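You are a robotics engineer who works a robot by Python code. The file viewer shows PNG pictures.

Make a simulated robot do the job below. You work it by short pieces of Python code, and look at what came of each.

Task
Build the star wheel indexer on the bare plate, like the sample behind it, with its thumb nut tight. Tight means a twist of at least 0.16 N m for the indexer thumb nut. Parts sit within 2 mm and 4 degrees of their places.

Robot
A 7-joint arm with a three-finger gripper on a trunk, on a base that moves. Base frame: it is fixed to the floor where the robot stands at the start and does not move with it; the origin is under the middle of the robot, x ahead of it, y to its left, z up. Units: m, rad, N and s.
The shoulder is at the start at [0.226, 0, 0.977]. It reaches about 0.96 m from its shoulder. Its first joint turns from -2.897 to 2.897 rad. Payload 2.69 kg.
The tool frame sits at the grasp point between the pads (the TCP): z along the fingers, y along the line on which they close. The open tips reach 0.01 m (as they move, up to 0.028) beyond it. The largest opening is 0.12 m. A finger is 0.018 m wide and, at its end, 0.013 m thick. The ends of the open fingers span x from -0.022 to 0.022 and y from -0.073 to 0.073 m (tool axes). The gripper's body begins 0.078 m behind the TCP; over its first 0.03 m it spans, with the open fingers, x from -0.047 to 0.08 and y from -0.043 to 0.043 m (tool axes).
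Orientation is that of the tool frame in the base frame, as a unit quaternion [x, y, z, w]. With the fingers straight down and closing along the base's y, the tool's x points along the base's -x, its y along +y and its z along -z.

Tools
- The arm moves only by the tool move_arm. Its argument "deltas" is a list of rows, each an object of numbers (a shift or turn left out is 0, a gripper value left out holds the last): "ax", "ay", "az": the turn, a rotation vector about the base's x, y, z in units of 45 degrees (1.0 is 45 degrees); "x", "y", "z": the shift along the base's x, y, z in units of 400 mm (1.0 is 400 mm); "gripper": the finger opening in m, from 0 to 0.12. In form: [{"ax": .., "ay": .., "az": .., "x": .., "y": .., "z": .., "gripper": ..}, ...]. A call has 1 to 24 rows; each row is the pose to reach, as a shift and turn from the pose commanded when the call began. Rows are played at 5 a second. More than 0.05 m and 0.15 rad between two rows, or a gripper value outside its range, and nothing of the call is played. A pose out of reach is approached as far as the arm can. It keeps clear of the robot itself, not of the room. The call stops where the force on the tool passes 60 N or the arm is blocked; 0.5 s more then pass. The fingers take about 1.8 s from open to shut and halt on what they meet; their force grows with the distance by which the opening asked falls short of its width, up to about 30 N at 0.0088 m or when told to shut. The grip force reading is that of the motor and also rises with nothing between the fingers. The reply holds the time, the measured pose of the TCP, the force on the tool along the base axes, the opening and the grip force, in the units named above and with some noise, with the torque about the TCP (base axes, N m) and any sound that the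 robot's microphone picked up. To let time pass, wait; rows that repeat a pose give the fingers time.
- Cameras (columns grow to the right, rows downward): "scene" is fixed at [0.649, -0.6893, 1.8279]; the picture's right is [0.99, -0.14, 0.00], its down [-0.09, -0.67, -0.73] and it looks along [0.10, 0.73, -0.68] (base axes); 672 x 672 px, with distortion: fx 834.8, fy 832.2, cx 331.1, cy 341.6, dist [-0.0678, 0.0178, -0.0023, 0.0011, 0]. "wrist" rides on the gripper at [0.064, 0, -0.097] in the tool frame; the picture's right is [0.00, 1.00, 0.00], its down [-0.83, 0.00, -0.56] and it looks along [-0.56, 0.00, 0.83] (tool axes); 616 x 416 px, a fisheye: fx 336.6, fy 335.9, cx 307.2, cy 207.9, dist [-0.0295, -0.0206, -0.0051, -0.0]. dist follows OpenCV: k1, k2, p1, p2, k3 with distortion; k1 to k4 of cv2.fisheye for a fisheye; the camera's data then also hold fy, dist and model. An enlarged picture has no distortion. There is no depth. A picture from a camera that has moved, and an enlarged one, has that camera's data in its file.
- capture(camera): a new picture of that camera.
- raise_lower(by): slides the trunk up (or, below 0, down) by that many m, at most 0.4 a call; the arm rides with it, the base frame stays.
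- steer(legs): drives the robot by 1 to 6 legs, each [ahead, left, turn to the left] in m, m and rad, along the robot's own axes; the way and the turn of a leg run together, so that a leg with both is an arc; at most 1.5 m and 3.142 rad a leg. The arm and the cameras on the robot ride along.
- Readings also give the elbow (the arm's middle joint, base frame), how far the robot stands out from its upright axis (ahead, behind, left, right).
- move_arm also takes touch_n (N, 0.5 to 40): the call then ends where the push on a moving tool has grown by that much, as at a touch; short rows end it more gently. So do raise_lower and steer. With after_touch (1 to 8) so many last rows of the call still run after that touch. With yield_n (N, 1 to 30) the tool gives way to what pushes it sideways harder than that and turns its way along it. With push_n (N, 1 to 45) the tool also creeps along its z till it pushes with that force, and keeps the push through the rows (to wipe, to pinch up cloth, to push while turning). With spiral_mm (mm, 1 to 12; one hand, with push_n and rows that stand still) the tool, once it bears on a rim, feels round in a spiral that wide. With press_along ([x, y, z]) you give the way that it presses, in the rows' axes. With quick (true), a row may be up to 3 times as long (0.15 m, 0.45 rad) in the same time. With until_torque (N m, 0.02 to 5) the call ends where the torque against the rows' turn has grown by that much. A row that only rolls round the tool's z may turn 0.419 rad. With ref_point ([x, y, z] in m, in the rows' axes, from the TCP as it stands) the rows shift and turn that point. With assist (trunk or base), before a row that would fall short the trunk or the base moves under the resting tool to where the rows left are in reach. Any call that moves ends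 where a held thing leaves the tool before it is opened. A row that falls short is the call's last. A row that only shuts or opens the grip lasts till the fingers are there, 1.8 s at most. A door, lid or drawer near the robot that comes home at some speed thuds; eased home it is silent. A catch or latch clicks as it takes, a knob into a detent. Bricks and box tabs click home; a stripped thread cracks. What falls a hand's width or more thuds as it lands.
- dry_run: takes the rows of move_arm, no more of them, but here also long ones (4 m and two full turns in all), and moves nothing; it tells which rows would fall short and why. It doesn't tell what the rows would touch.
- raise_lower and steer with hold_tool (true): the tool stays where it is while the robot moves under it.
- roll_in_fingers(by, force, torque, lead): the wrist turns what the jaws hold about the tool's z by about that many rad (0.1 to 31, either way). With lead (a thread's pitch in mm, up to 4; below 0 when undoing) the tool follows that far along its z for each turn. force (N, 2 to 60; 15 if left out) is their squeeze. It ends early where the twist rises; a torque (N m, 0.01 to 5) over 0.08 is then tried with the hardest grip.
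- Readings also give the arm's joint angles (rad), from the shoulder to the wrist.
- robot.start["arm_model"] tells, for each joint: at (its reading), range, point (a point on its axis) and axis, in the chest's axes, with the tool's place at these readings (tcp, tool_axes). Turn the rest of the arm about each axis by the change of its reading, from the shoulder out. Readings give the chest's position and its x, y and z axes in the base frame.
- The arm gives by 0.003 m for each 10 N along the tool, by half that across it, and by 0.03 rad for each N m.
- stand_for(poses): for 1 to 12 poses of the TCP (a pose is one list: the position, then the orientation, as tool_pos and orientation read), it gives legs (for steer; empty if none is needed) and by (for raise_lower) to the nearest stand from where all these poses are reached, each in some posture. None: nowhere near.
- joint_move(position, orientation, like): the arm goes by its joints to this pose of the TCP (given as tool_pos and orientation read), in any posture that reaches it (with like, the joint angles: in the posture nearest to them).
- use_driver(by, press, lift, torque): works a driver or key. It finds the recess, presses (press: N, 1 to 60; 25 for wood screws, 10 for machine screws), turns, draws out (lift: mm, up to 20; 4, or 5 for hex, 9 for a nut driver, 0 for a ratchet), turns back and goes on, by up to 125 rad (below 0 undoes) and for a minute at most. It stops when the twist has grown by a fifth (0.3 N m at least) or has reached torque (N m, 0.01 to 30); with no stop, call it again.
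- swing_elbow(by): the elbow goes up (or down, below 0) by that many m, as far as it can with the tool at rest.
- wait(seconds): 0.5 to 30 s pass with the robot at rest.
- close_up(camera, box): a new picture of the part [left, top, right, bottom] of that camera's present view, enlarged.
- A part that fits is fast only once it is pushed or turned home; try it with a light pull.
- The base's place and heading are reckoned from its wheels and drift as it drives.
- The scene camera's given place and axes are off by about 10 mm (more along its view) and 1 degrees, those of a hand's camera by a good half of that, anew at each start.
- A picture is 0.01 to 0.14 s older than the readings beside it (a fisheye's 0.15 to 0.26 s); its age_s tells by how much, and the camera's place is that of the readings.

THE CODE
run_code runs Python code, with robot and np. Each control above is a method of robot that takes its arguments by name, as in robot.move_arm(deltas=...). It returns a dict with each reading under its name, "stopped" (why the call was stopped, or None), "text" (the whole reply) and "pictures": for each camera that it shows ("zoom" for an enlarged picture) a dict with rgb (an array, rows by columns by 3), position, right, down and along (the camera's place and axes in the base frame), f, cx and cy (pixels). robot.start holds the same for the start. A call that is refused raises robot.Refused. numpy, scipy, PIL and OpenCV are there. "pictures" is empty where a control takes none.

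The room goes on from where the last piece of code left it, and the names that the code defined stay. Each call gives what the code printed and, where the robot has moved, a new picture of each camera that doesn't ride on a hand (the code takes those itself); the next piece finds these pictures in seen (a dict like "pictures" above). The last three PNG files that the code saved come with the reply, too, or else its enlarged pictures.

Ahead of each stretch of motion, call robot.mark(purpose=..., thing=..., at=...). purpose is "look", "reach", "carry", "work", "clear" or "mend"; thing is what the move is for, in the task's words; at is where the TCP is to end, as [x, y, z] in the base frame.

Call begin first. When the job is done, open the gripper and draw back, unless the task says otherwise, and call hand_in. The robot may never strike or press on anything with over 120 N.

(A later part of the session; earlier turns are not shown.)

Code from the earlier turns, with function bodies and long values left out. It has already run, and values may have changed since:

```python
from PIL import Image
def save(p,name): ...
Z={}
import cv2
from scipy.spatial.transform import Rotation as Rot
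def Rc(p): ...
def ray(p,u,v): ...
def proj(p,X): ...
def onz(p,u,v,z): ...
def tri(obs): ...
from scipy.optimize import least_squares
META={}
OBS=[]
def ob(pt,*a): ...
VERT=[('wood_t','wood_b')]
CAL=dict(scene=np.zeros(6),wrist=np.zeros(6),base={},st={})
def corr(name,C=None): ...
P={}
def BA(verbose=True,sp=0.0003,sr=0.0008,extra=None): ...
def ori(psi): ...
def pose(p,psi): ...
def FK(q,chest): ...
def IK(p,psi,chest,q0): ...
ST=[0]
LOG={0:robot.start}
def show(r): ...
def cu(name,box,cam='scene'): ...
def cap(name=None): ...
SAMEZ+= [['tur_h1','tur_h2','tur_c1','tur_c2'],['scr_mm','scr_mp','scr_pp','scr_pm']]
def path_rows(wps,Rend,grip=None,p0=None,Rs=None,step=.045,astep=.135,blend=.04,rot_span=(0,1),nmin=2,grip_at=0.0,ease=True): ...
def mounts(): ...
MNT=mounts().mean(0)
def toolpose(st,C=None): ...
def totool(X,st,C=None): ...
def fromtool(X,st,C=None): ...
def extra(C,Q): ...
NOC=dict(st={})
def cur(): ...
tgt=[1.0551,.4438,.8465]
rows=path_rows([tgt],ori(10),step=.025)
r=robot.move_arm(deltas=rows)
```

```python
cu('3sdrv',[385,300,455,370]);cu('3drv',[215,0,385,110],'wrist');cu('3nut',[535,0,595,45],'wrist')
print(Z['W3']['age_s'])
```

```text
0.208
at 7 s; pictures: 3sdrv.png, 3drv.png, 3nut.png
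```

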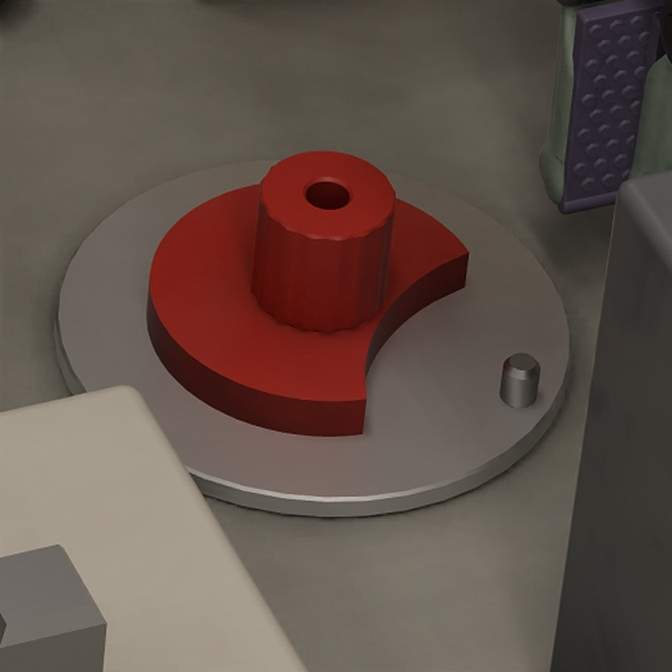

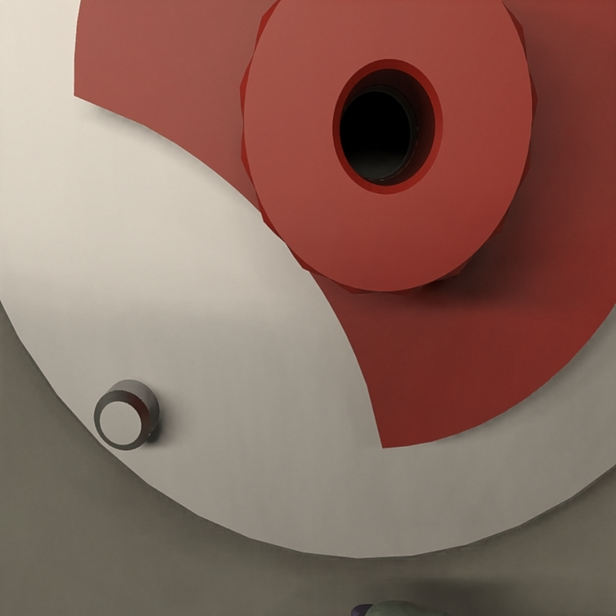

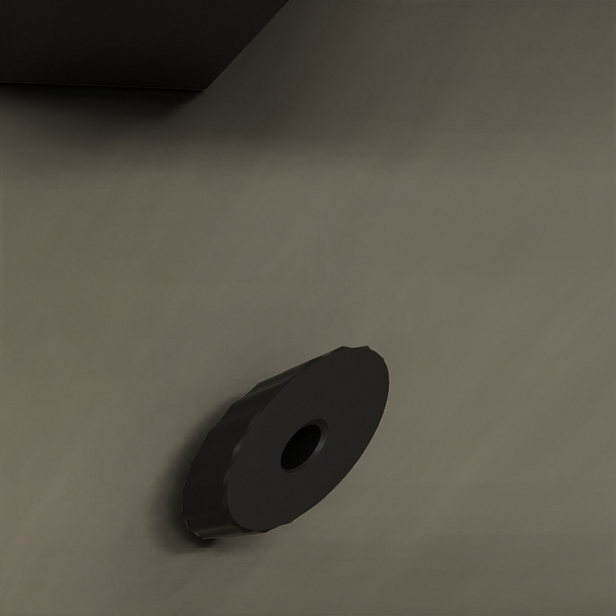

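```python
ob('d2_top','3sdrv',328,193,'3drv',387.5,127.5)
ob('d2_pin','3sdrv',521.5,361,'3drv',121,423)
ob('d2_k1','3sdrv',366.5,400,'3drv',74,96)
ob('d2_k2','3sdrv',468.5,252,'3drv',382.5,448)
ob('nut_top','nut',345.5,300,'3nut',303.5,446)
SAMEZ+=[['d2_k1','d2_k2','drv_k1'],['d2_top','drv_top'],['d2_pin','drv_pin']]
print(mounts());MNT=mounts().mean(0)
BA(extra=extra)
def ang(a,b): d=np.array(a)-np.array(b);return np.degrees(np.arctan2(d[1],d[0])),np.linalg.norm(d[:2])
print(ang(P['d2_pin'],P['d2_top']),ang(P['d2_k2'],P['d2_k1']),ang(P['drv_pin'],P['drv_top']))
d=corr('3drv');print('knob d',np.linalg.norm(onz(d,244,110,.838)-onz(d,532,110,.838)),'hole',np.linalg.norm(onz(d,340,127,.837)-onz(d,434,127,.837)))
```

```text
[[ 0.0639 -0.0007 -0.0963 -0.4613 -0.4615  1.5153]
 [ 0.0633 -0.0014 -0.0958 -0.4624 -0.4611  1.5153]
 [ 0.0645 -0.0001 -0.0968 -0.4622 -0.4601  1.515 ]
 [ 0.0644  0.     -0.0955 -0.463  -0.46    1.5171]]
cost 35.79132476576952 n 126
scene [ 0.0109 -0.0018  0.0145  0.0104  0.0054 -0.0104] [0.0022 0.0027 0.0024 0.0017 0.0015 0.0021]
wrist [-0.002  -0.0031 -0.0035 -0.0007 -0.004  -0.    ] [0.0003 0.001  0.0014 0.0014 0.0014 0.0023]
base {0: array([ 0.0047,  0.0042, -0.0009])}
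star_top [ 0.8979 -0.083   0.8292] [0.0011 0.0008 0.0018]
dial_my [0.7863 0.2446 0.812 ] [0.0006 0.0006 0.0017]
dial_mx [0.7686 0.2588 0.812 ] [0.0006 0.0006 0.0017]
dial_px [0.8005 0.2621 0.8121] [0.0006 0.0005 0.0017]
p1top [0.7952 0.6386 0.8534] [0.0006 0.0013 0.002 ]
p2top [0.8069 0.5798 0.87  ] [0.0005 0.001  0.0019]
scr_pp [0.8375 0.6969 0.8176] [0.0007 0.0012 0.0019]
teal_h1 [0.8725 0.089  0.8295] [0.0008 0.0006 0.0018]
teal_h2 [0.9994 0.1136 0.8295] [0.0009 0.0006 0.0018]
bar_h [ 1.044  -0.1374  0.817 ] [0.0013 0.0009 0.0019]
bar_c1 [ 1.0145 -0.0101  0.8171] [0.0011 0.0007 0.0019]
bar_c2 [ 1.0425 -0.0067  0.817 ] [0.0011 0.0007 0.0019]
bar_c3 [ 1.0637 -0.1851  0.817 ] [0.0015 0.0009 0.0019]
t2_c1 [0.708  0.0953 0.8432] [0.0008 0.0008 0.0018]
t2_c2 [0.7392 0.1013 0.8432] [0.0008 0.0008 0.0018]
t2_c3 [0.7578 0.0066 0.8432] [0.001  0.0008 0.0018]
t2_c4 [0.7268 0.0006 0.8433] [0.001  0.0009 0.0018]
wood_t [0.7126 0.0253 0.8293] [0.001  0.0009 0.0018]
wood_b [0.7125 0.0253 0.7995] [0.001  0.0009 0.0018]
s_knob [1.0305 0.683  0.9288] [0.0007 0.0013 0.0019]
s_nut [1.0426 0.625  0.9431] [0.0007 0.0012 0.0019]
s_pin [1.0233 0.7285 0.9023] [0.0008 0.0015 0.002 ]
dial_py [0.7829 0.2763 0.8121] [0.0006 0.0006 0.0017]
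dial_c_mm [0.7777 0.2521 0.812 ] [0.0006 0.0006 0.0017]
dial_c_mp [0.7761 0.2673 0.812 ] [0.0006 0.0006 0.0017]
dial_c_pp [0.7915 0.2689 0.812 ] [0.0006 0.0006 0.0017]
dial_c_pm [0.7931 0.2536 0.812 ] [0.0006 0.0006 0.0017]
drv_top [1.0552 0.4439 0.8379] [0.0004 0.0004 0.0017]
drv_pin [1.0953 0.429  0.8139] [0.0005 0.0004 0.0017]
tur_h1 [0.7856 0.4578 0.8303] [0.0005 0.0007 0.0018]
tur_h2 [0.8261 0.4644 0.8303] [0.0005 0.0006 0.0018]
tur_c1 [0.7611 0.4798 0.8302] [0.0005 0.0007 0.0018]
tur_c2 [0.7691 0.4292 0.8303] [0.0005 0.0006 0.0018]
scr_mm [0.7646 0.5192 0.8176] [0.0005 0.0008 0.0019]
scr_mp [0.7337 0.6763 0.8176] [0.0007 0.0013 0.0019]
drv_k1 [1.0666 0.4142 0.8138] [0.0005 0.0004 0.0017]
ss_mm [1.     0.5647 0.889 ] [0.0005 0.0009 0.0018]
f1 [1.033  0.4666 0.8888] [0.0004 0.0003 0.0017]
f2 [1.0508 0.47   0.8879] [0.0004 0.0003 0.0017]
f3 [1.0329 0.468  0.9352] [0.0004 0.0004 0.0017]
f4 [1.0586 0.4714 0.8883] [0.0004 0.0004 0.0017]
d2_top [0.986  0.4331 0.838 ] [0.0004 0.0003 0.0017]
d2_pin [1.0201 0.408  0.8138] [0.0004 0.0004 0.0017]
d2_k1 [0.9886 0.4012 0.8136] [0.0004 0.0004 0.0017]
d2_k2 [1.0173 0.4401 0.8137] [0.0004 0.0004 0.0017]
nut_top [0.9371 0.5471 0.8157] [0.0004 0.0006 0.0018]
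large [('p1top', '1posts', array([2.1, 1.1])), ('scr_pp', '1posts', array([-1.8, -1.6])), ('f2', '2sf2', array([-2.9,  0.6])), ('f3', '2sf2', array([ 4.2, -1.3]))]
(np.float64(-36.345061209314444), np.float64(0.04232844407764952)) (np.float64(53.56373180837639), np.float64(0.048366015388428205)) (np.float64(-20.31012563102386), np.float64(0.04272925458040636))
knob d 0.02464284366145571 hole 0.008182092545286884
at 7 s; pictures: none, as the robot has not moved
```

```python
tgt=np.array([.986,.4331,.8465])
robot.mark(purpose='mend',thing='driver wheel of the indexer',at=list(tgt))
p0,Rs=cur();dv=tgt-p0;rv=(ori(10)*Rs.inv()).as_rotvec()
def row(d,rv=(0,0,0),g=None):
    o=dict(x=float(d[0]/.4),y=float(d[1]/.4),z=float(d[2]/.4),ax=float(rv[0]/(np.pi/4)),ay=float(rv[1]/(np.pi/4)),az=float(rv[2]/(np.pi/4)))
    if g is not None:o['gripper']=float(g)
    return o
rows=[row(dv*u+[0,0,h],rv*u,.05) for u,h in [(.03,.003),(.1,.007),(.2,.01),(.35,.012),(.55,.012),(.78,.009),(.94,.004),(1,0)]]
r=robot.move_arm(deltas=rows);show(r);cap();print(cur()[0])
cu('4sdrv',[385,285,465,365]);cu('4drv',[230,100,400,270],'wrist');
```

```text
ST 4 stopped None | yaw,pitch,roll [ 9.87  0.13 -0.22]
clock: 9.2
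tool_pos: [0.9843, 0.4315, 0.8452]
orientation: [-0.086, 0.996, -0.002, -0.001]
force: [0.2, -0.9, -0.4]
moment: [0.0, -0.02, 0.02]
gripper_width: 0.05
grip_force: 0.1
joint angles: [-1.157, 1.707, 1.443, 1.597, 1.424, 1.693, 2.508]
elbow: [0.6475, 0.5615, 1.0327]
joints allow a turn about the tool's z of: [0.349, -5.585]
trunk travel left (down, up): [-0.554, 0.06]
robot x, y, heading: [0.2462, 0.2487, -0.0]
stands out: [0.786, 0.306, 0.378, 0.306]
chest position: [0.3742, 0.2488, 0.9765]
chest axes: [[1.0, -0.0039, 0.0], [0.0039, 1.0, 0.0], [0.0, 0.0, 1.0]]
[0.985  0.4332 0.8449]
at 9 s; pictures: scene, W4.png, 4sdrv.png, 4drv.png
```

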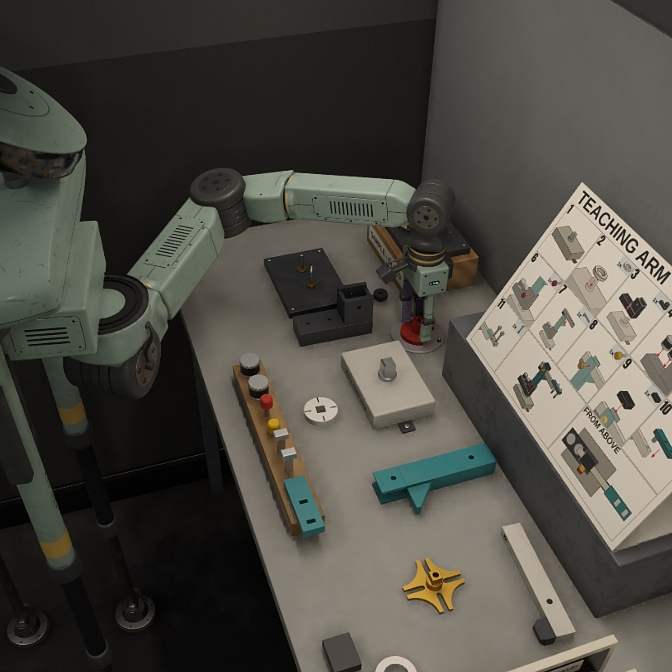

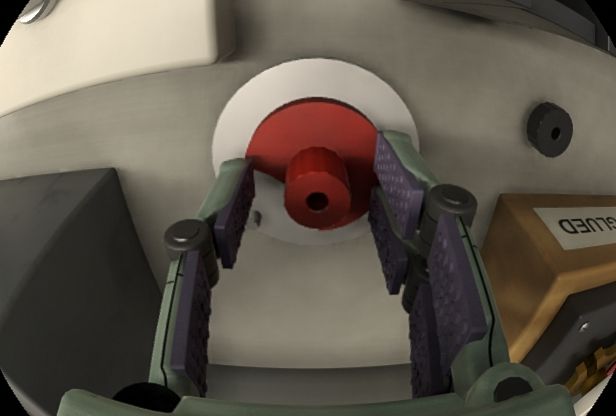

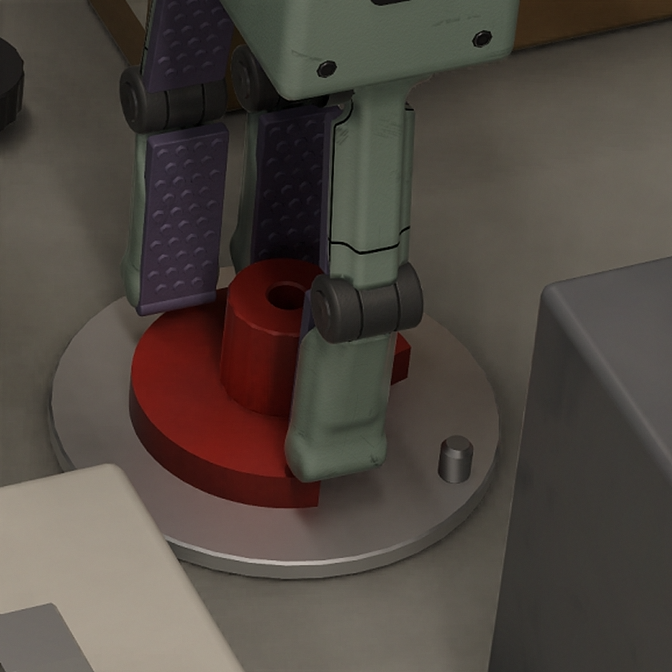

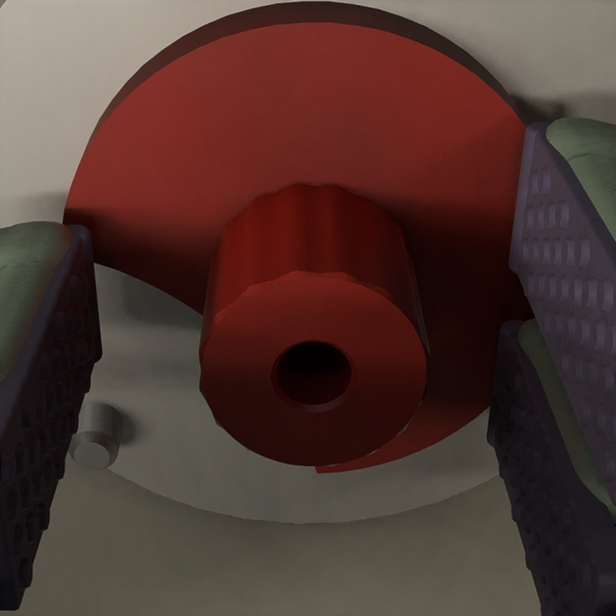

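```python
ob('d2_top','4drv',312.5,375.5);ob('d2_pin','4drv',91.5,456);ob('d2_k2','4drv',316,473.5)
cu('4nut',[518,98,582,162],'wrist')
MNT=mounts().mean(0);BA(False,extra=extra);t=totool(P['d2_top'],4);print(t,CAL['st'][4],CAL['wrist'])
if np.linalg.norm(t[:2])<.002:
    robot.mark(purpose='reach',thing='driver wheel of the indexer',at=list(tgt))
    r=robot.move_arm(deltas=[row([0,0,0],g=.015)]);show(r);cap();print(cur()[0])
    cu('5drv',[230,100,400,270],'wrist');
```

```text
[0.0003 0.001  0.0081] [ 0.0011 -0.0005  0.0006 -0.0004 -0.0007 -0.0004] [-0.0024 -0.003  -0.0039  0.0005 -0.004   0.0015]
ST 5 stopped None | yaw,pitch,roll [ 9.87  0.25 -0.21]
clock: 10.2
tool_pos: [0.9842, 0.4316, 0.8453]
orientation: [-0.086, 0.996, -0.002, -0.002]
force: [0.0, 0.0, 0.4]
mean force: [0.05, 0.08, 0.41]
moment: [0.03, 0.0, 0.04]
gripper_width: 0.0253
grip_force: 28.7
joint angles: [-1.157, 1.707, 1.443, 1.595, 1.424, 1.693, 2.508]
elbow: [0.6475, 0.5615, 1.0327]
joints allow a turn about the tool's z of: [0.349, -5.585]
trunk travel left (down, up): [-0.554, 0.06]
robot x, y, heading: [0.2462, 0.2487, -0.0]
stands out: [0.786, 0.306, 0.378, 0.306]
chest position: [0.3742, 0.2489, 0.9765]
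chest axes: [[1.0, -0.0038, 0.0], [0.0038, 1.0, 0.0], [0.0, 0.0, 1.0]]
[0.9848 0.433  0.845 ]
at 10 s; pictures: scene, 4nut.png, W5.png, 5drv.png
```

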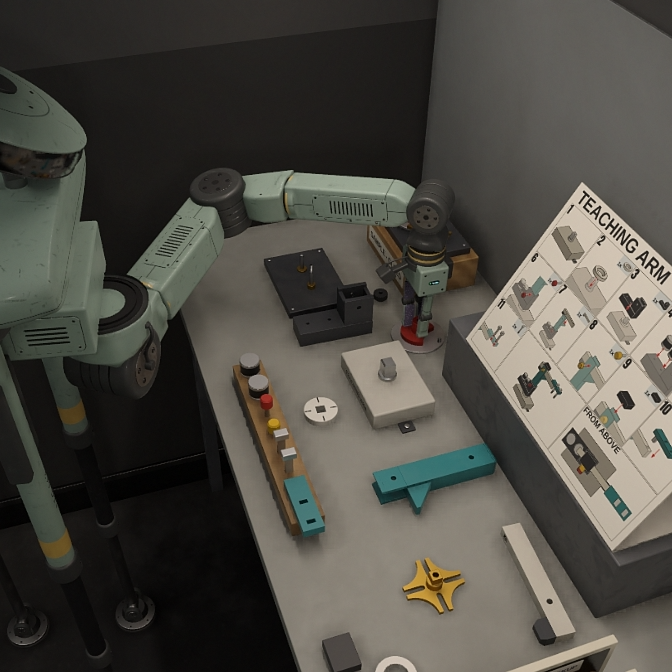

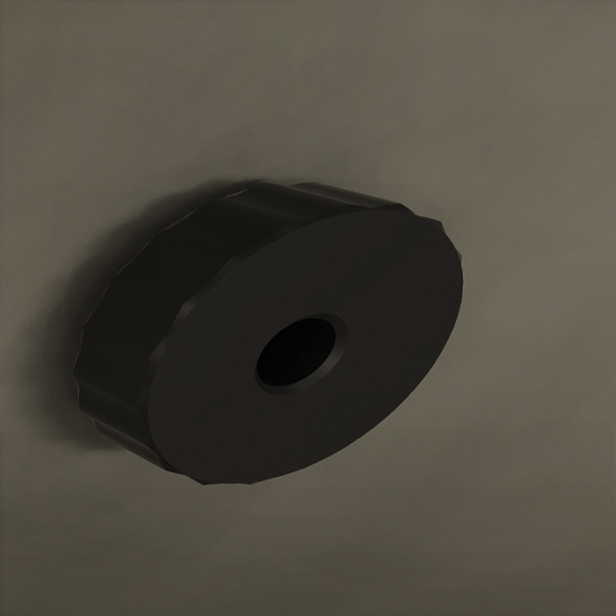

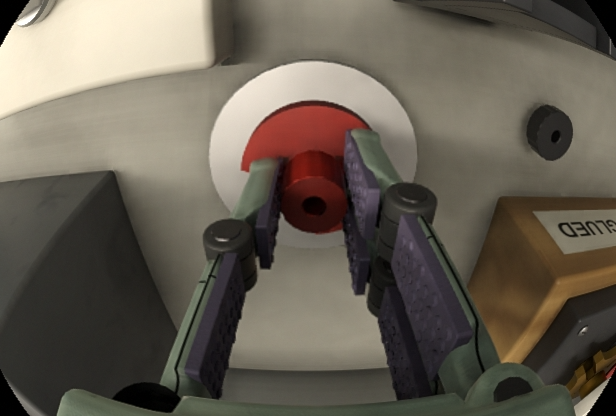

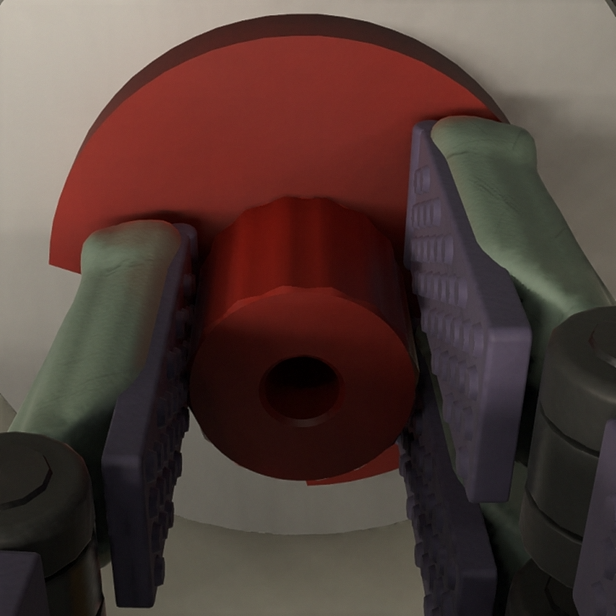

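```python
import time
cap();cu('5nut',[518,98,582,162],'wrist');cu('5sdrv',[385,285,465,365]);cu('5ss',[560,305,610,355],'wrist')
for k in ('W2','2driver','2s1','W3','3drv','W4','4drv','4nut','5drv','W5','5nut'): print(k,Z[k]['position'],Z[k]['along'],Z[k]['right'],Z[k]['age_s'])
s=corr('sample');zk=P['s_knob'][2]
kn=onz(s,294.5,147,zk);pin=onz(s,211,139.5,zk-.0242);k2=onz(s,147,208,zk-.0243)
print('sample pin',ang(pin,kn),'corner',ang(k2,kn),' loose corner rel',ang(P['d2_k2'],P['d2_top'])[0]-ang(P['d2_pin'],P['d2_top'])[0],ang(P['d2_k2'],P['d2_top'])[1])
print('sample axis',ang(P['s_knob'],P['s_nut']),'plate axis',ang(P['p1top'],P['p2top']),ang(P['scr_mp'],P['scr_mm']))
zz=P['ss_mm'][2];print('sample diag',ang(onz(s,405.5,146,zz),P['ss_mm']),'plate diag',ang(P['scr_pp'],P['scr_mm']))
zd=.925;print('sample dial',ang(onz(s,525,330,zd),onz(s,288,267,zd)),ang(onz(s,377,335,zd),onz(s,362,361,zd)))
print('knob over screws',P['s_knob'][2]-zz,'nut over screws',P['s_nut'][2]-zz)
```

```text
W2 [0.9969 0.4344 1.0118] [ 0.5436  0.0968 -0.8338] [-0.1814  0.9834 -0.0041] 0.218
2driver [0.9969 0.4344 1.0118] [ 0.5436  0.0968 -0.8338] [-0.1814  0.9834 -0.0041] 0.218
2s1 [0.9969 0.4344 1.0118] [ 0.5436  0.0968 -0.8338] [-0.1814  0.9834 -0.0041] 0.218
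W3 [0.9926 0.432  0.943 ] [ 0.5531  0.1043 -0.8266] [-0.1795  0.9837  0.0039] 0.208
3drv [0.9926 0.432  0.943 ] [ 0.5531  0.1043 -0.8266] [-0.1795  0.9837  0.0039] 0.208
W4 [0.9221 0.422  0.9411] [ 0.5464  0.0949 -0.8321] [-0.1776  0.984  -0.0043] 0.215
4drv [0.9221 0.422  0.9411] [ 0.5464  0.0949 -0.8321] [-0.1776  0.984  -0.0043] 0.215
4nut [0.9221 0.422  0.9411] [ 0.5464  0.0949 -0.8321] [-0.1776  0.984  -0.0043] 0.215
5drv [0.9221 0.4222 0.9412] [ 0.546   0.0948 -0.8324] [-0.178   0.984  -0.0046] 0.218
W5 [0.9221 0.4222 0.9412] [ 0.546   0.0948 -0.8324] [-0.178   0.984  -0.0046] 0.218
5nut [0.9221 0.4222 0.9412] [ 0.546   0.0948 -0.8324] [-0.178   0.984  -0.0046] 0.218
sample pin (np.float64(100.82365834906894), np.float64(0.04323385761138006)) corner (np.float64(149.4205311691582), np.float64(0.03269191930256617))  loose corner rel 48.923175027359456 0.03214328144459561
sample axis (np.float64(101.72871558432807), np.float64(0.059348750241491575)) plate axis (np.float64(101.21715962783621), np.float64(0.060073549448551436)) (np.float64(101.07063141312092), np.float64(0.16041920827240133))
sample diag (np.float64(67.5991521953001), np.float64(0.19129044420933738)) plate diag (np.float64(67.64656864635587), np.float64(0.19230917953135143))
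sample dial (np.float64(-33.514679463090914), np.float64(0.05442314171128231)) (np.float64(59.88844033871935), np.float64(0.010701045296793082))
knob over screws 0.03996823504187419 nut over screws 0.05418949771333659
at 10 s; pictures: 5nut.png, 5sdrv.png, 5ss.png
```

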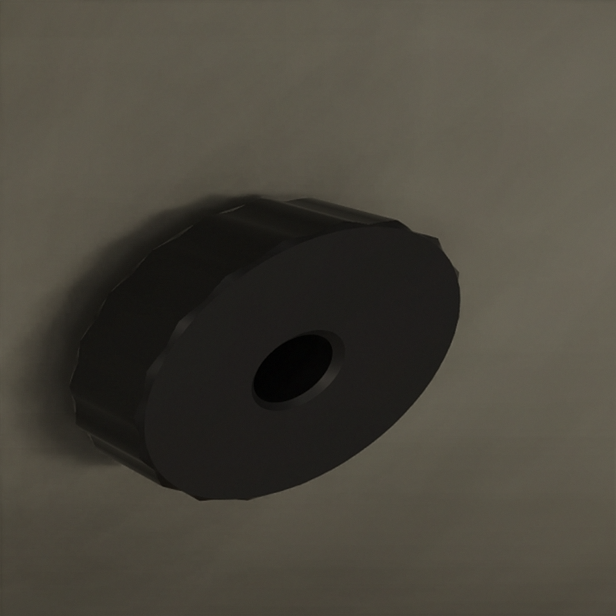

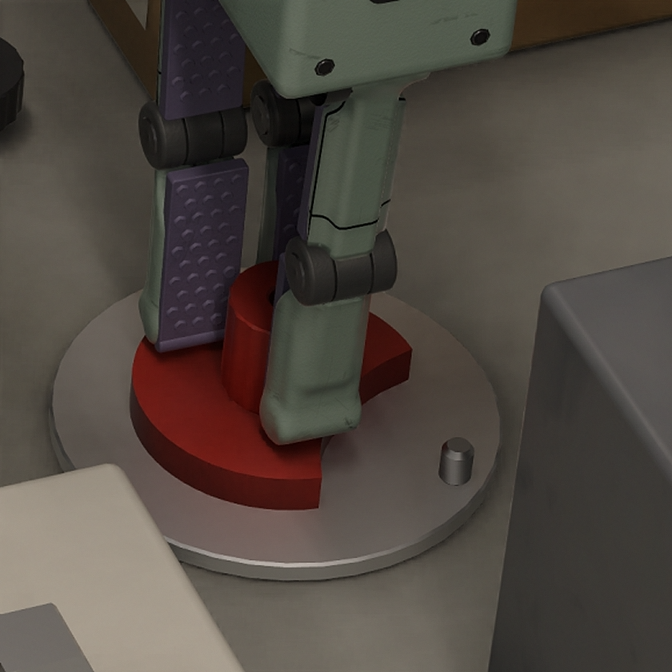

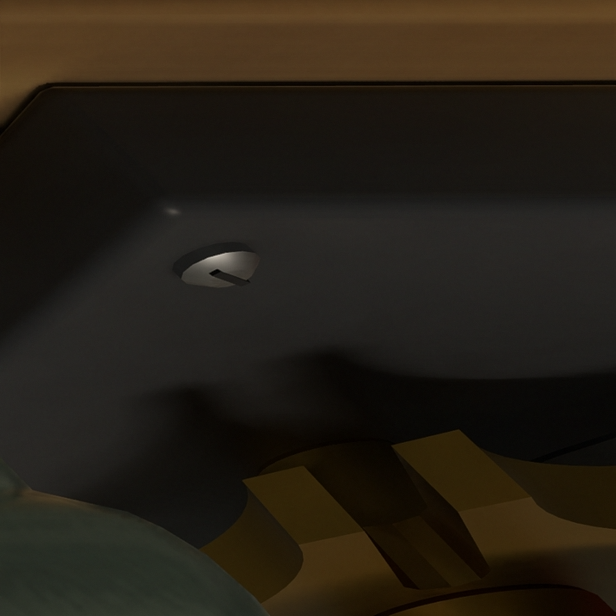

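```python
ob('nut_top','5nut',299,370,'4nut',302,354);ob('ss_mm','5ss',230,279)
tgt=[.7952,.6386,.925]
rows=path_rows([[.982,.436,.955],[.80,.633,.952],tgt],ori(147.6),rot_span=(.12,1),astep=.145)
rows.append(rows[-1]);print(len(rows))
d=robot.dry_run(deltas=rows[:24]);print(d['text'])
```

```text
22
every row is in reach
at 10 s; pictures: scene
```

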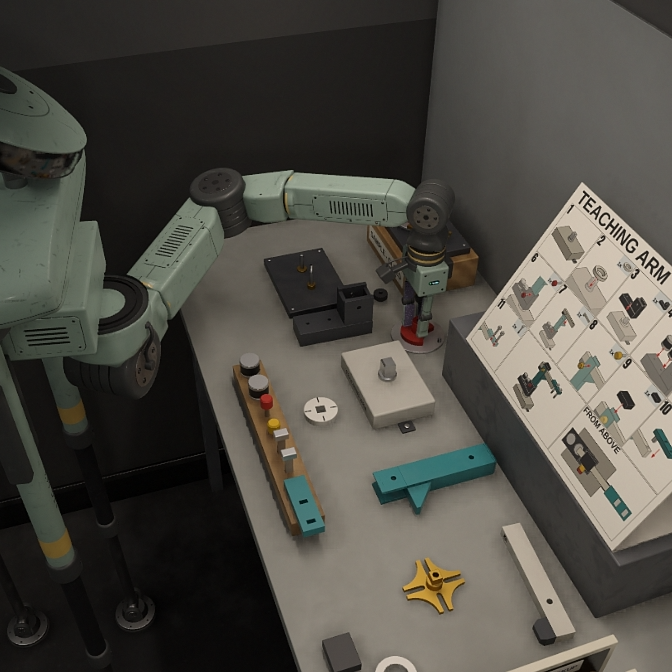

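```python
robot.mark(purpose='carry',thing='driver wheel of the indexer',at=tgt)
r=robot.move_arm(deltas=rows);show(r);time.sleep(.5);cap();print(cur()[0])
cu('6s',[262,205,352,295]);cu('6drv',[230,100,400,270],'wrist');
```

```text
ST 6 stopped None | yaw,pitch,roll [147.48  -0.05   0.25]
clock: 14.8
tool_pos: [0.7955, 0.6373, 0.9218]
orientation: [0.96, -0.28, -0.001, 0.002]
force: [-0.1, -0.2, -3.1]
moment: [0.03, 0.01, 0.03]
gripper_width: 0.0253
grip_force: 28.3
joint angles: [-1.77, 1.904, 1.398, 1.667, 1.218, 1.705, 0.614]
elbow: [0.4429, 0.5859, 1.0989]
joints allow a turn about the tool's z of: [2.443, -0.524]
trunk travel left (down, up): [-0.554, 0.06]
robot x, y, heading: [0.2462, 0.2487, -0.0]
stands out: [0.626, 0.306, 0.439, 0.306]
chest position: [0.374, 0.2506, 0.976]
chest axes: [[1.0, -0.0038, -0.0001], [0.0038, 1.0, -0.0001], [0.0001, 0.0001, 1.0]]
[0.796  0.6377 0.9241]
at 15 s; pictures: scene, W6.png, 6s.png, 6drv.png
```

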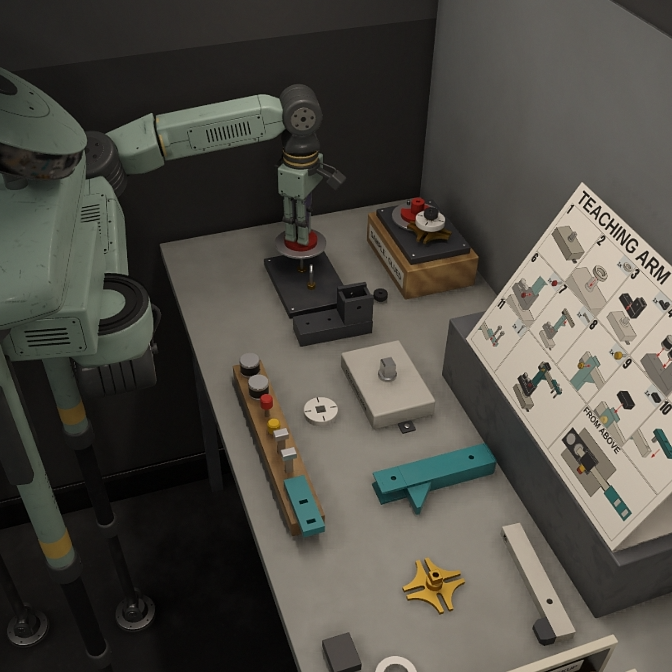

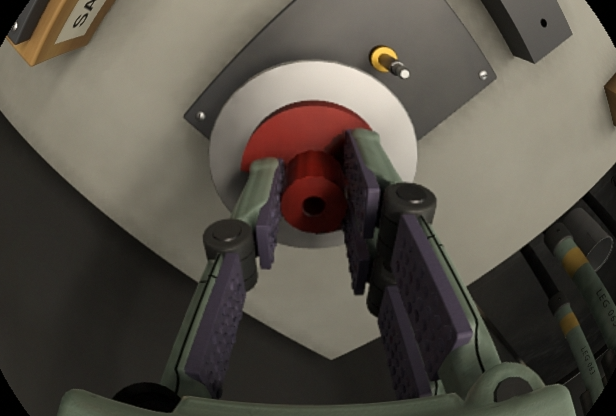

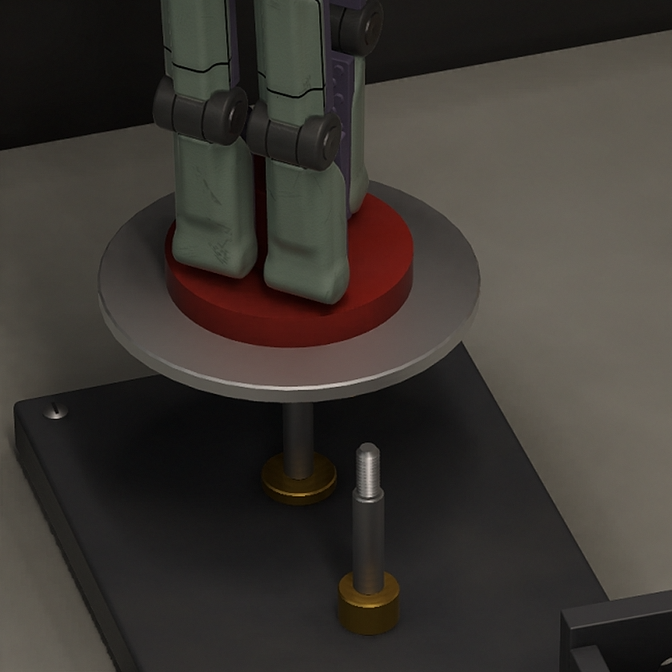

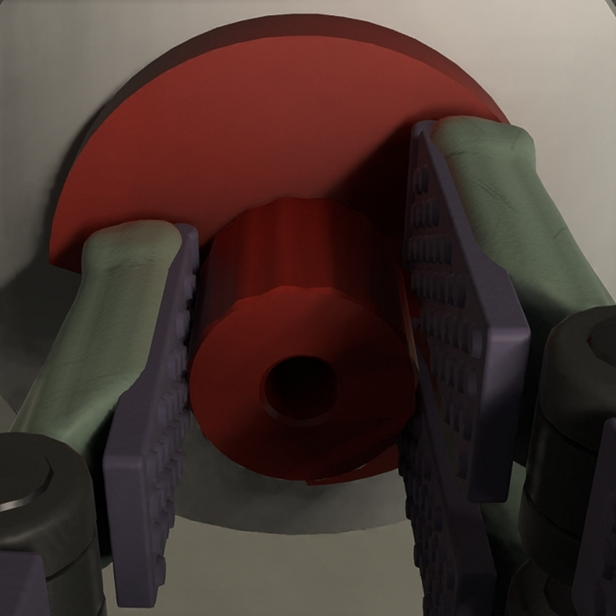

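```python
def cuat(name,pt,h=28,cam='wrist'):
    X=P[pt] if isinstance(pt,str) else pt
    u,v=proj(corr('W%d'%ST[0] if cam=='wrist' else 'S0'),X)[0];Wd,H=(616,416) if cam=='wrist' else (672,672)
    cu(name,[max(0,u-h),max(0,v-h),min(Wd,u+h),min(H,v+h)],cam);print(name,'pred',proj(corr(name),X)[0].round(1))
cuat('6p2','p2top',40);cuat('6mm','scr_mm');cuat('6pp','scr_pp')
```

```text
6p2 pred [280.5 338.2]
6mm pred [272.  342.9]
6pp pred [319.9 322.7]
at 15 s; pictures: 6p2.png, 6mm.png, 6pp.png
```

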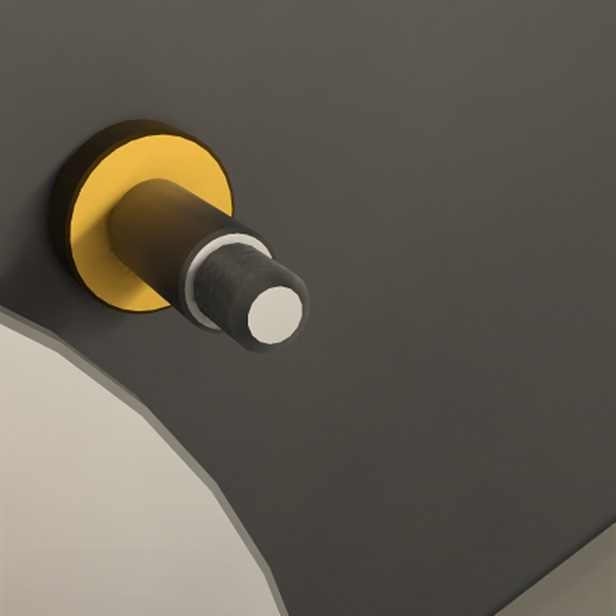

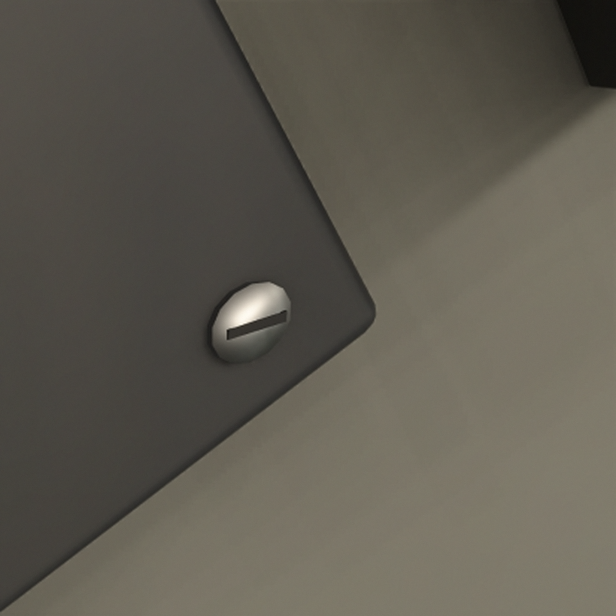

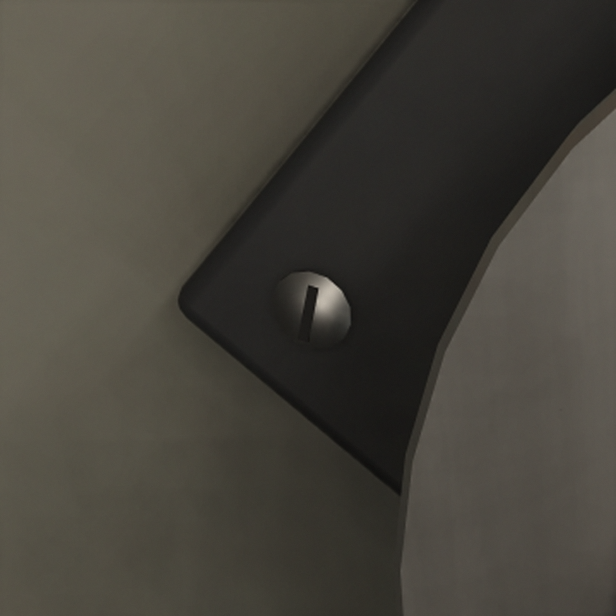

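```python
cuat('6tur','tur_c1',45);print(proj(corr('6tur'),[P['tur_h1'],P['tur_c2']]))
```

```text
6tur pred [214.4 378.4]
[[327.7468 189.1855]
 [500.863  179.7264]]
at 15 s; pictures: 6tur.png
```

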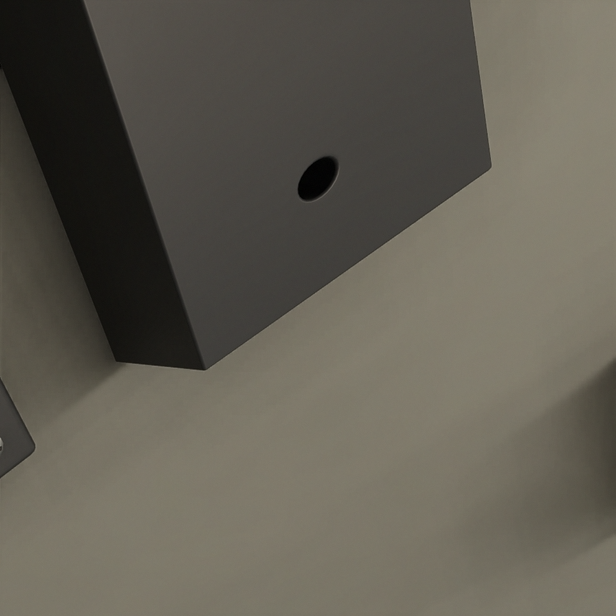

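```python
ob('p2top','6p2',275,315);ob('scr_mm','6mm',257,325);ob('scr_pp','6pp',309,313.5)
ob('tur_h1','6tur',319,178.5);ob('tur_c1','6tur',205.5,370);ob('tur_c2','6tur',491.5,167)
ob('p2base','6p2',151.5,223.5,'posts',382.5,494.5,'1posts',108.5,351)
ob('p1base','posts',268.5,305,'1posts',334,300.5)
VERT+=[('p2top','p2base'),('p1top','p1base')]
BA(False,sp=.0008,sr=.0015,extra=extra)
print(CAL)
for k in ('p1top','p1base','p2top','p2base','scr_mm','scr_pp','d2_top','d2_k1','nut_top','star_top','wood_b'):print(k,P[k])
w=corr('5drv');top=onz(w,301.5,391.5,P['d2_top'][2]);k1=onz(w,49.5,264,P['d2_k1'][2]);k2=onz(w,306.5,486,P['d2_k1'][2])
print('top at 5',top,'pin dir',ang(k2,k1)[0]-90)
Hd=dict(top=totool(top,5),bot=totool(top-[0,0,.038],5),k1=totool(k1,5),k2=totool(k2,5));print(Hd)
Wd={k:fromtool(v,6) for k,v in Hd.items()};print(Wd,ang(Wd['k2'],Wd['k1'])[0]-90,ang(P['p1top'],P['p2top']))
def circ(c,r,n=90,ax=None):
    t=np.linspace(0,2*np.pi,n);return np.array(c)+r*np.c_[np.cos(t),np.sin(t),0*t]
def overlay(name,sets,out='o.png'):
    im=Z[name]['rgb'].copy();p=corr(name)
    for X in sets:
        for u,v in proj(p,X):
            if abs(u)<2000 and abs(v)<2000: cv2.circle(im,(int(round(u*16)),int(round(v*16))),16,(0,255,0),-1,cv2.LINE_AA,4)
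    Image.fromarray(im).save(out)
w=corr('2driver');Rr=np.linalg.norm(onz(w,134,355,.814)-onz(w,486,355,.814))/2;Rd=np.linalg.norm(onz(w,50,320,.804)-onz(w,570,320,.804))/2;print(Rr,Rd)
overlay('6s',[circ(Wd['bot']+[0,0,.004],Rd),circ(Wd['bot']+[0,0,.014],Rr),circ(P['p1base'],.004,12),[P['p1top']]])
```

```text
{'scene': array([ 0.0085,  0.0002,  0.0145,  0.0119,  0.0067, -0.0068]), 'wrist': array([-0.0021, -0.003 , -0.0037,  0.0008, -0.0061,  0.0048]), 'base': {0: array([0.0036, 0.0041, 0.0012])}, 'st': {0: array([ 0.    ,  0.    , -0.0002,  0.0012,  0.0001, -0.    ]), 1: array([ 0.0002,  0.0007,  0.0004, -0.0008,  0.0016,  0.0016]), 2: array([-0.0002,  0.0003, -0.0009,  0.0006, -0.0017, -0.0001]), 3: array([ 0.    , -0.0002, -0.0006,  0.    ,  0.0001, -0.    ]), 4: array([ 0.0009, -0.0006,  0.001 , -0.0009, -0.0006,  0.0004]), 5: array([-0.0003, -0.0005, -0.0002, -0.0004, -0.0001,  0.0002]), 6: array([-0.0006,  0.0002,  0.0006, -0.0003,  0.0003, -0.0028])}}
p1top [0.7957 0.6392 0.8537]
p1base [0.7957 0.6392 0.8198]
p2top [0.8072 0.58   0.8704]
p2base [0.8071 0.5798 0.8257]
scr_mm [0.7645 0.5204 0.8175]
scr_pp [0.838  0.6979 0.8175]
d2_top [0.9858 0.4332 0.8373]
d2_k1 [0.9882 0.4012 0.8131]
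nut_top [0.9373 0.5478 0.8152]
star_top [ 0.8958 -0.0831  0.8283]
wood_b [0.7107 0.0259 0.799 ]
top at 5 [0.986  0.4325 0.8373] pin dir -37.19884681296
{'top': array([-0.0014, -0.0003,  0.0075]), 'bot': array([-0.0015, -0.0001,  0.0455]), 'k1': array([ 0.0018, -0.0318,  0.0319]), 'k2': array([-0.0337,  0.0011,  0.0317])}
{'top': array([0.7944, 0.639 , 0.9172]), 'bot': array([0.7941, 0.6388, 0.8792]), 'k1': array([0.8141, 0.6638, 0.8927]), 'k2': array([0.7664, 0.6553, 0.8931])} -259.871395644749 (np.float64(100.98508038703099), np.float64(0.060358800047986244))
0.03174972909841568 0.048415583249515205
at 15 s; pictures: o.png
```

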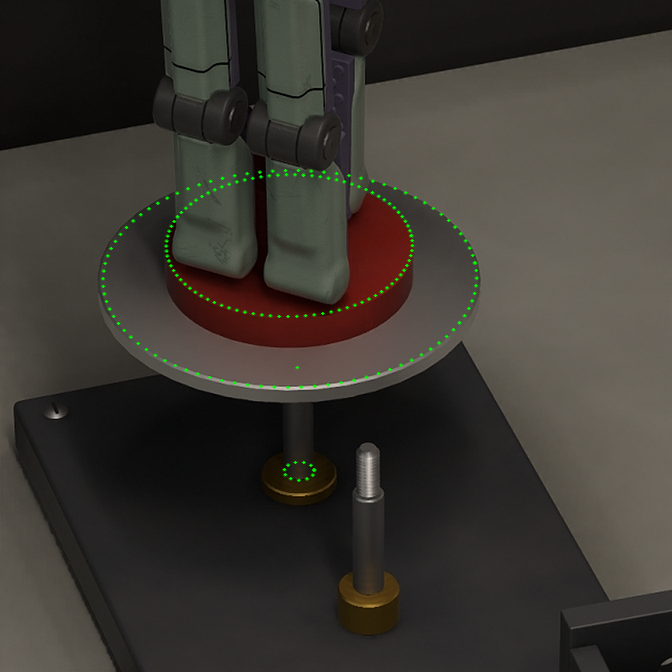

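```python
def rel(d,rv=(0,0,0),n=3,g=None,hold=1):
    us={1:[1],2:[.6,1],3:[.35,.8,1],4:[.2,.55,.87,1]}.get(n) or list(np.linspace(0,1,n+1)[1:])
    rows=[row(np.array(d)*u,np.array(rv)*u,g) for u in us];return rows+[rows[-1]]*hold
dv=np.r_[(P['p1top']-Wd['bot'])[:2],.8565-Wd['bot'][2]]
robot.mark(purpose='carry',thing='driver wheel of the indexer',at=list(map(float,cur()[0]+dv)))
r=robot.move_arm(deltas=rel(dv,[0,0,np.radians(.9)]));show(r);time.sleep(.5);cap();print(cur()[0])
cuat('7p2','p2top',40);cuat('7mm','scr_mm');cu('7s',[262,215,352,305]);
```

```text
ST 7 stopped None | yaw,pitch,roll [148.2   -0.02   0.36]
clock: 15.8
tool_pos: [0.7963, 0.6377, 0.9021]
orientation: [0.962, -0.274, -0.001, 0.003]
force: [0.2, -0.7, -2.4]
moment: [-0.02, -0.02, 0.03]
gripper_width: 0.0253
grip_force: 27.6
joint angles: [-1.773, 1.878, 1.426, 1.689, 1.244, 1.674, 0.595]
elbow: [0.4405, 0.5911, 1.0875]
joints allow a turn about the tool's z of: [2.443, -0.873]
trunk travel left (down, up): [-0.554, 0.06]
robot x, y, heading: [0.2462, 0.2487, -0.0]
stands out: [0.627, 0.306, 0.44, 0.306]
chest position: [0.374, 0.2506, 0.976]
chest axes: [[1.0, -0.0038, -0.0001], [0.0038, 1.0, -0.0001], [0.0001, 0.0001, 1.0]]
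[0.7967 0.6386 0.9006]
7p2 pred [272.1 339.5]
7mm pred [268.2 338.8]
at 16 s; pictures: scene, 7p2.png, 7mm.png, 7s.png
```

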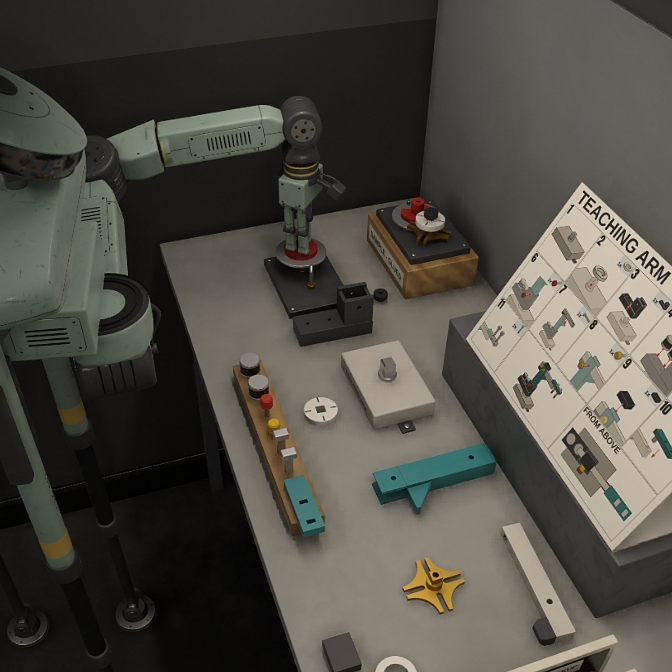

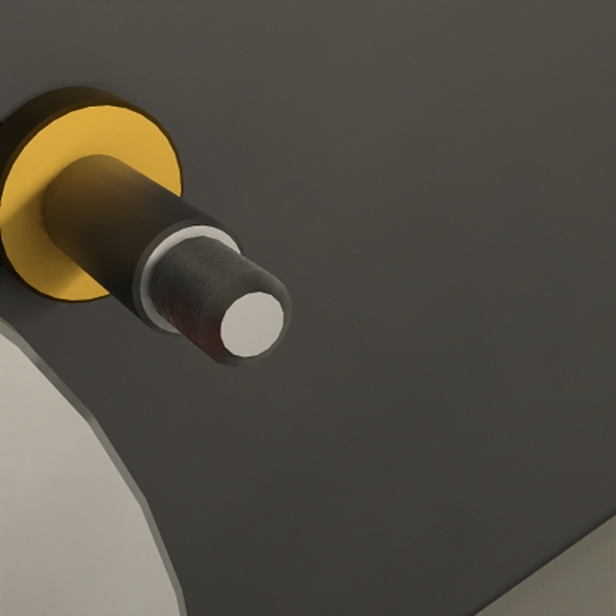

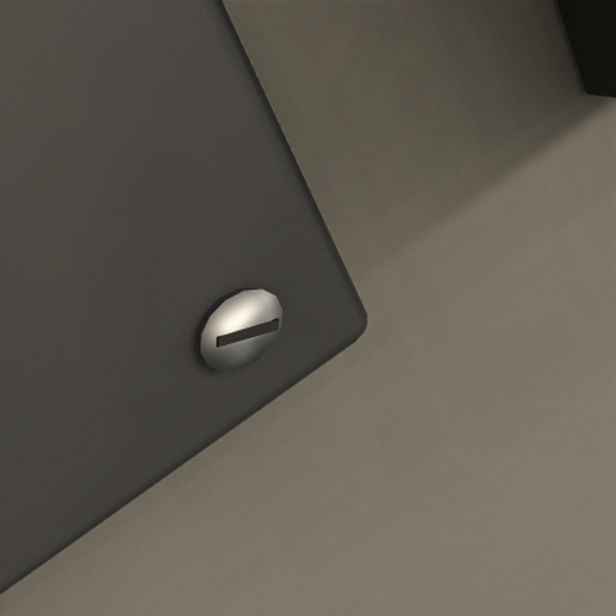

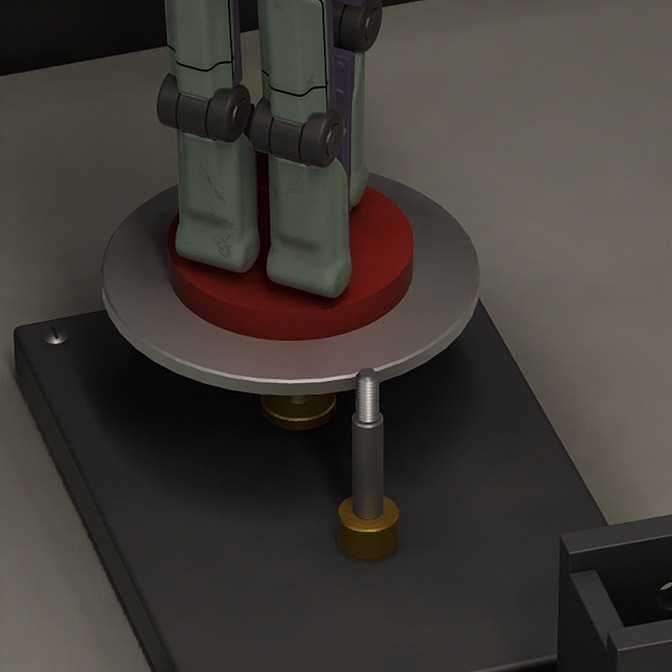

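```python
def locate(st,sp=.001,sr=.002):
    obs=[o for o in OBS if META[o[1]][0]=='wrist' and META[o[1]][1]==st and o[0] in P]
    def f(e):
        C=dict(CAL);C['st']={st:e}
        return np.r_[np.ravel([proj(corr(o[1],C),P[o[0]])[0]-o[2:] for o in obs])/1.5,e/([sp]*3+[sr]*3)]
    s=least_squares(f,np.zeros(6),x_scale=.001);CAL['st'][st]=s.x;print('st',st,s.x,'res',s.fun.round(1))
ob('p2top','7p2',252,324.5);ob('p2base','7p2',89.5,203);ob('scr_mm','7mm',248,333)
locate(7)
Wd={k:fromtool(v,7) for k,v in Hd.items()};print(Wd,ang(Wd['k2'],Wd['k1'])[0]+270,P['p1top']-Wd['bot'])
overlay('7s',[circ(Wd['bot']+[0,0,.004],Rd),circ(Wd['bot']+[0,0,.014],Rr),circ(P['p1base'],.004,12),[P['p1top']]])
```

```text
st 7 [-0.0011 -0.0003  0.0013 -0.0008  0.0006  0.0032] res [-0.   0.1 -0.3  1.2  0.4 -1.3 -1.1 -0.3  1.3 -0.4  0.3  1.6]
{'top': array([0.7944, 0.639 , 0.8944]), 'bot': array([0.7942, 0.6388, 0.8564]), 'k1': array([0.8137, 0.6641, 0.87  ]), 'k2': array([0.7662, 0.6548, 0.8703])} 101.0831175340553 [ 0.0015  0.0005 -0.0028]
at 16 s; pictures: o.png
```

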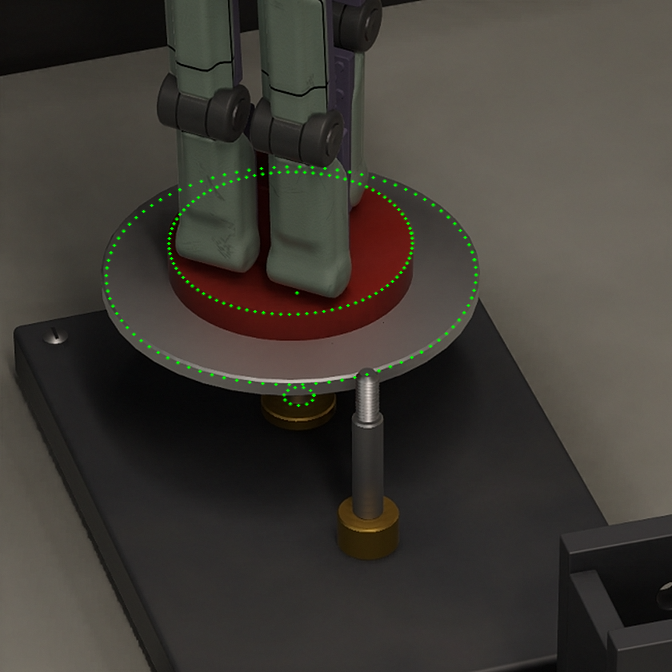

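```python
cuat('7pp','scr_pp');cuat('7tur','tur_c1',45)
```

```text
7pp pred [326.9 318.9]
7tur pred [202.6 380.2]
at 16 s; pictures: 7pp.png, 7tur.png
```

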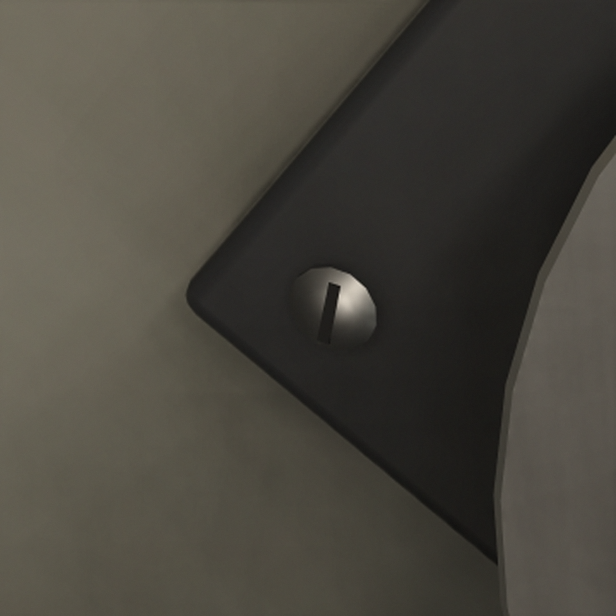

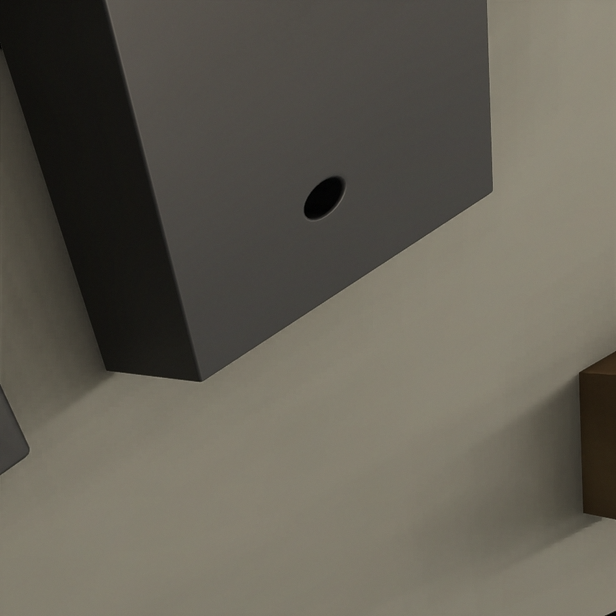

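```python
ob('scr_pp','7pp',329.5,314);ob('tur_h1','7tur',325,198);ob('tur_c1','7tur',202,381);ob('tur_c2','7tur',493,190.5)
locate(7,sp=.001,sr=.003)
Wd={k:fromtool(v,7) for k,v in Hd.items()};print(Wd,ang(Wd['k2'],Wd['k1'])[0]+270,P['p1top']-Wd['bot'])
overlay('7s',[circ(Wd['bot']+[0,0,.004],Rd),circ(Wd['bot']+[0,0,.014],Rr),circ(P['p1base'],.004,12),[P['p1top']]])
```

```text
st 7 [-0.0009 -0.0003  0.0017  0.0005  0.0013  0.005 ] res [-0.  -0.1  0.3  0.7 -0.1 -0.7 -0.2  0.2  0.2 -0.3 -0.   0.1 -0.   0.2 -0.9 -0.3  1.7  0.2  0.4  1.7]
{'top': array([0.7945, 0.639 , 0.8949]), 'bot': array([0.7942, 0.6388, 0.8569]), 'k1': array([0.8137, 0.6642, 0.8704]), 'k2': array([0.7662, 0.6548, 0.8708])} 101.18475899963184 [ 0.0015  0.0004 -0.0032]
at 16 s; pictures: o.png
```

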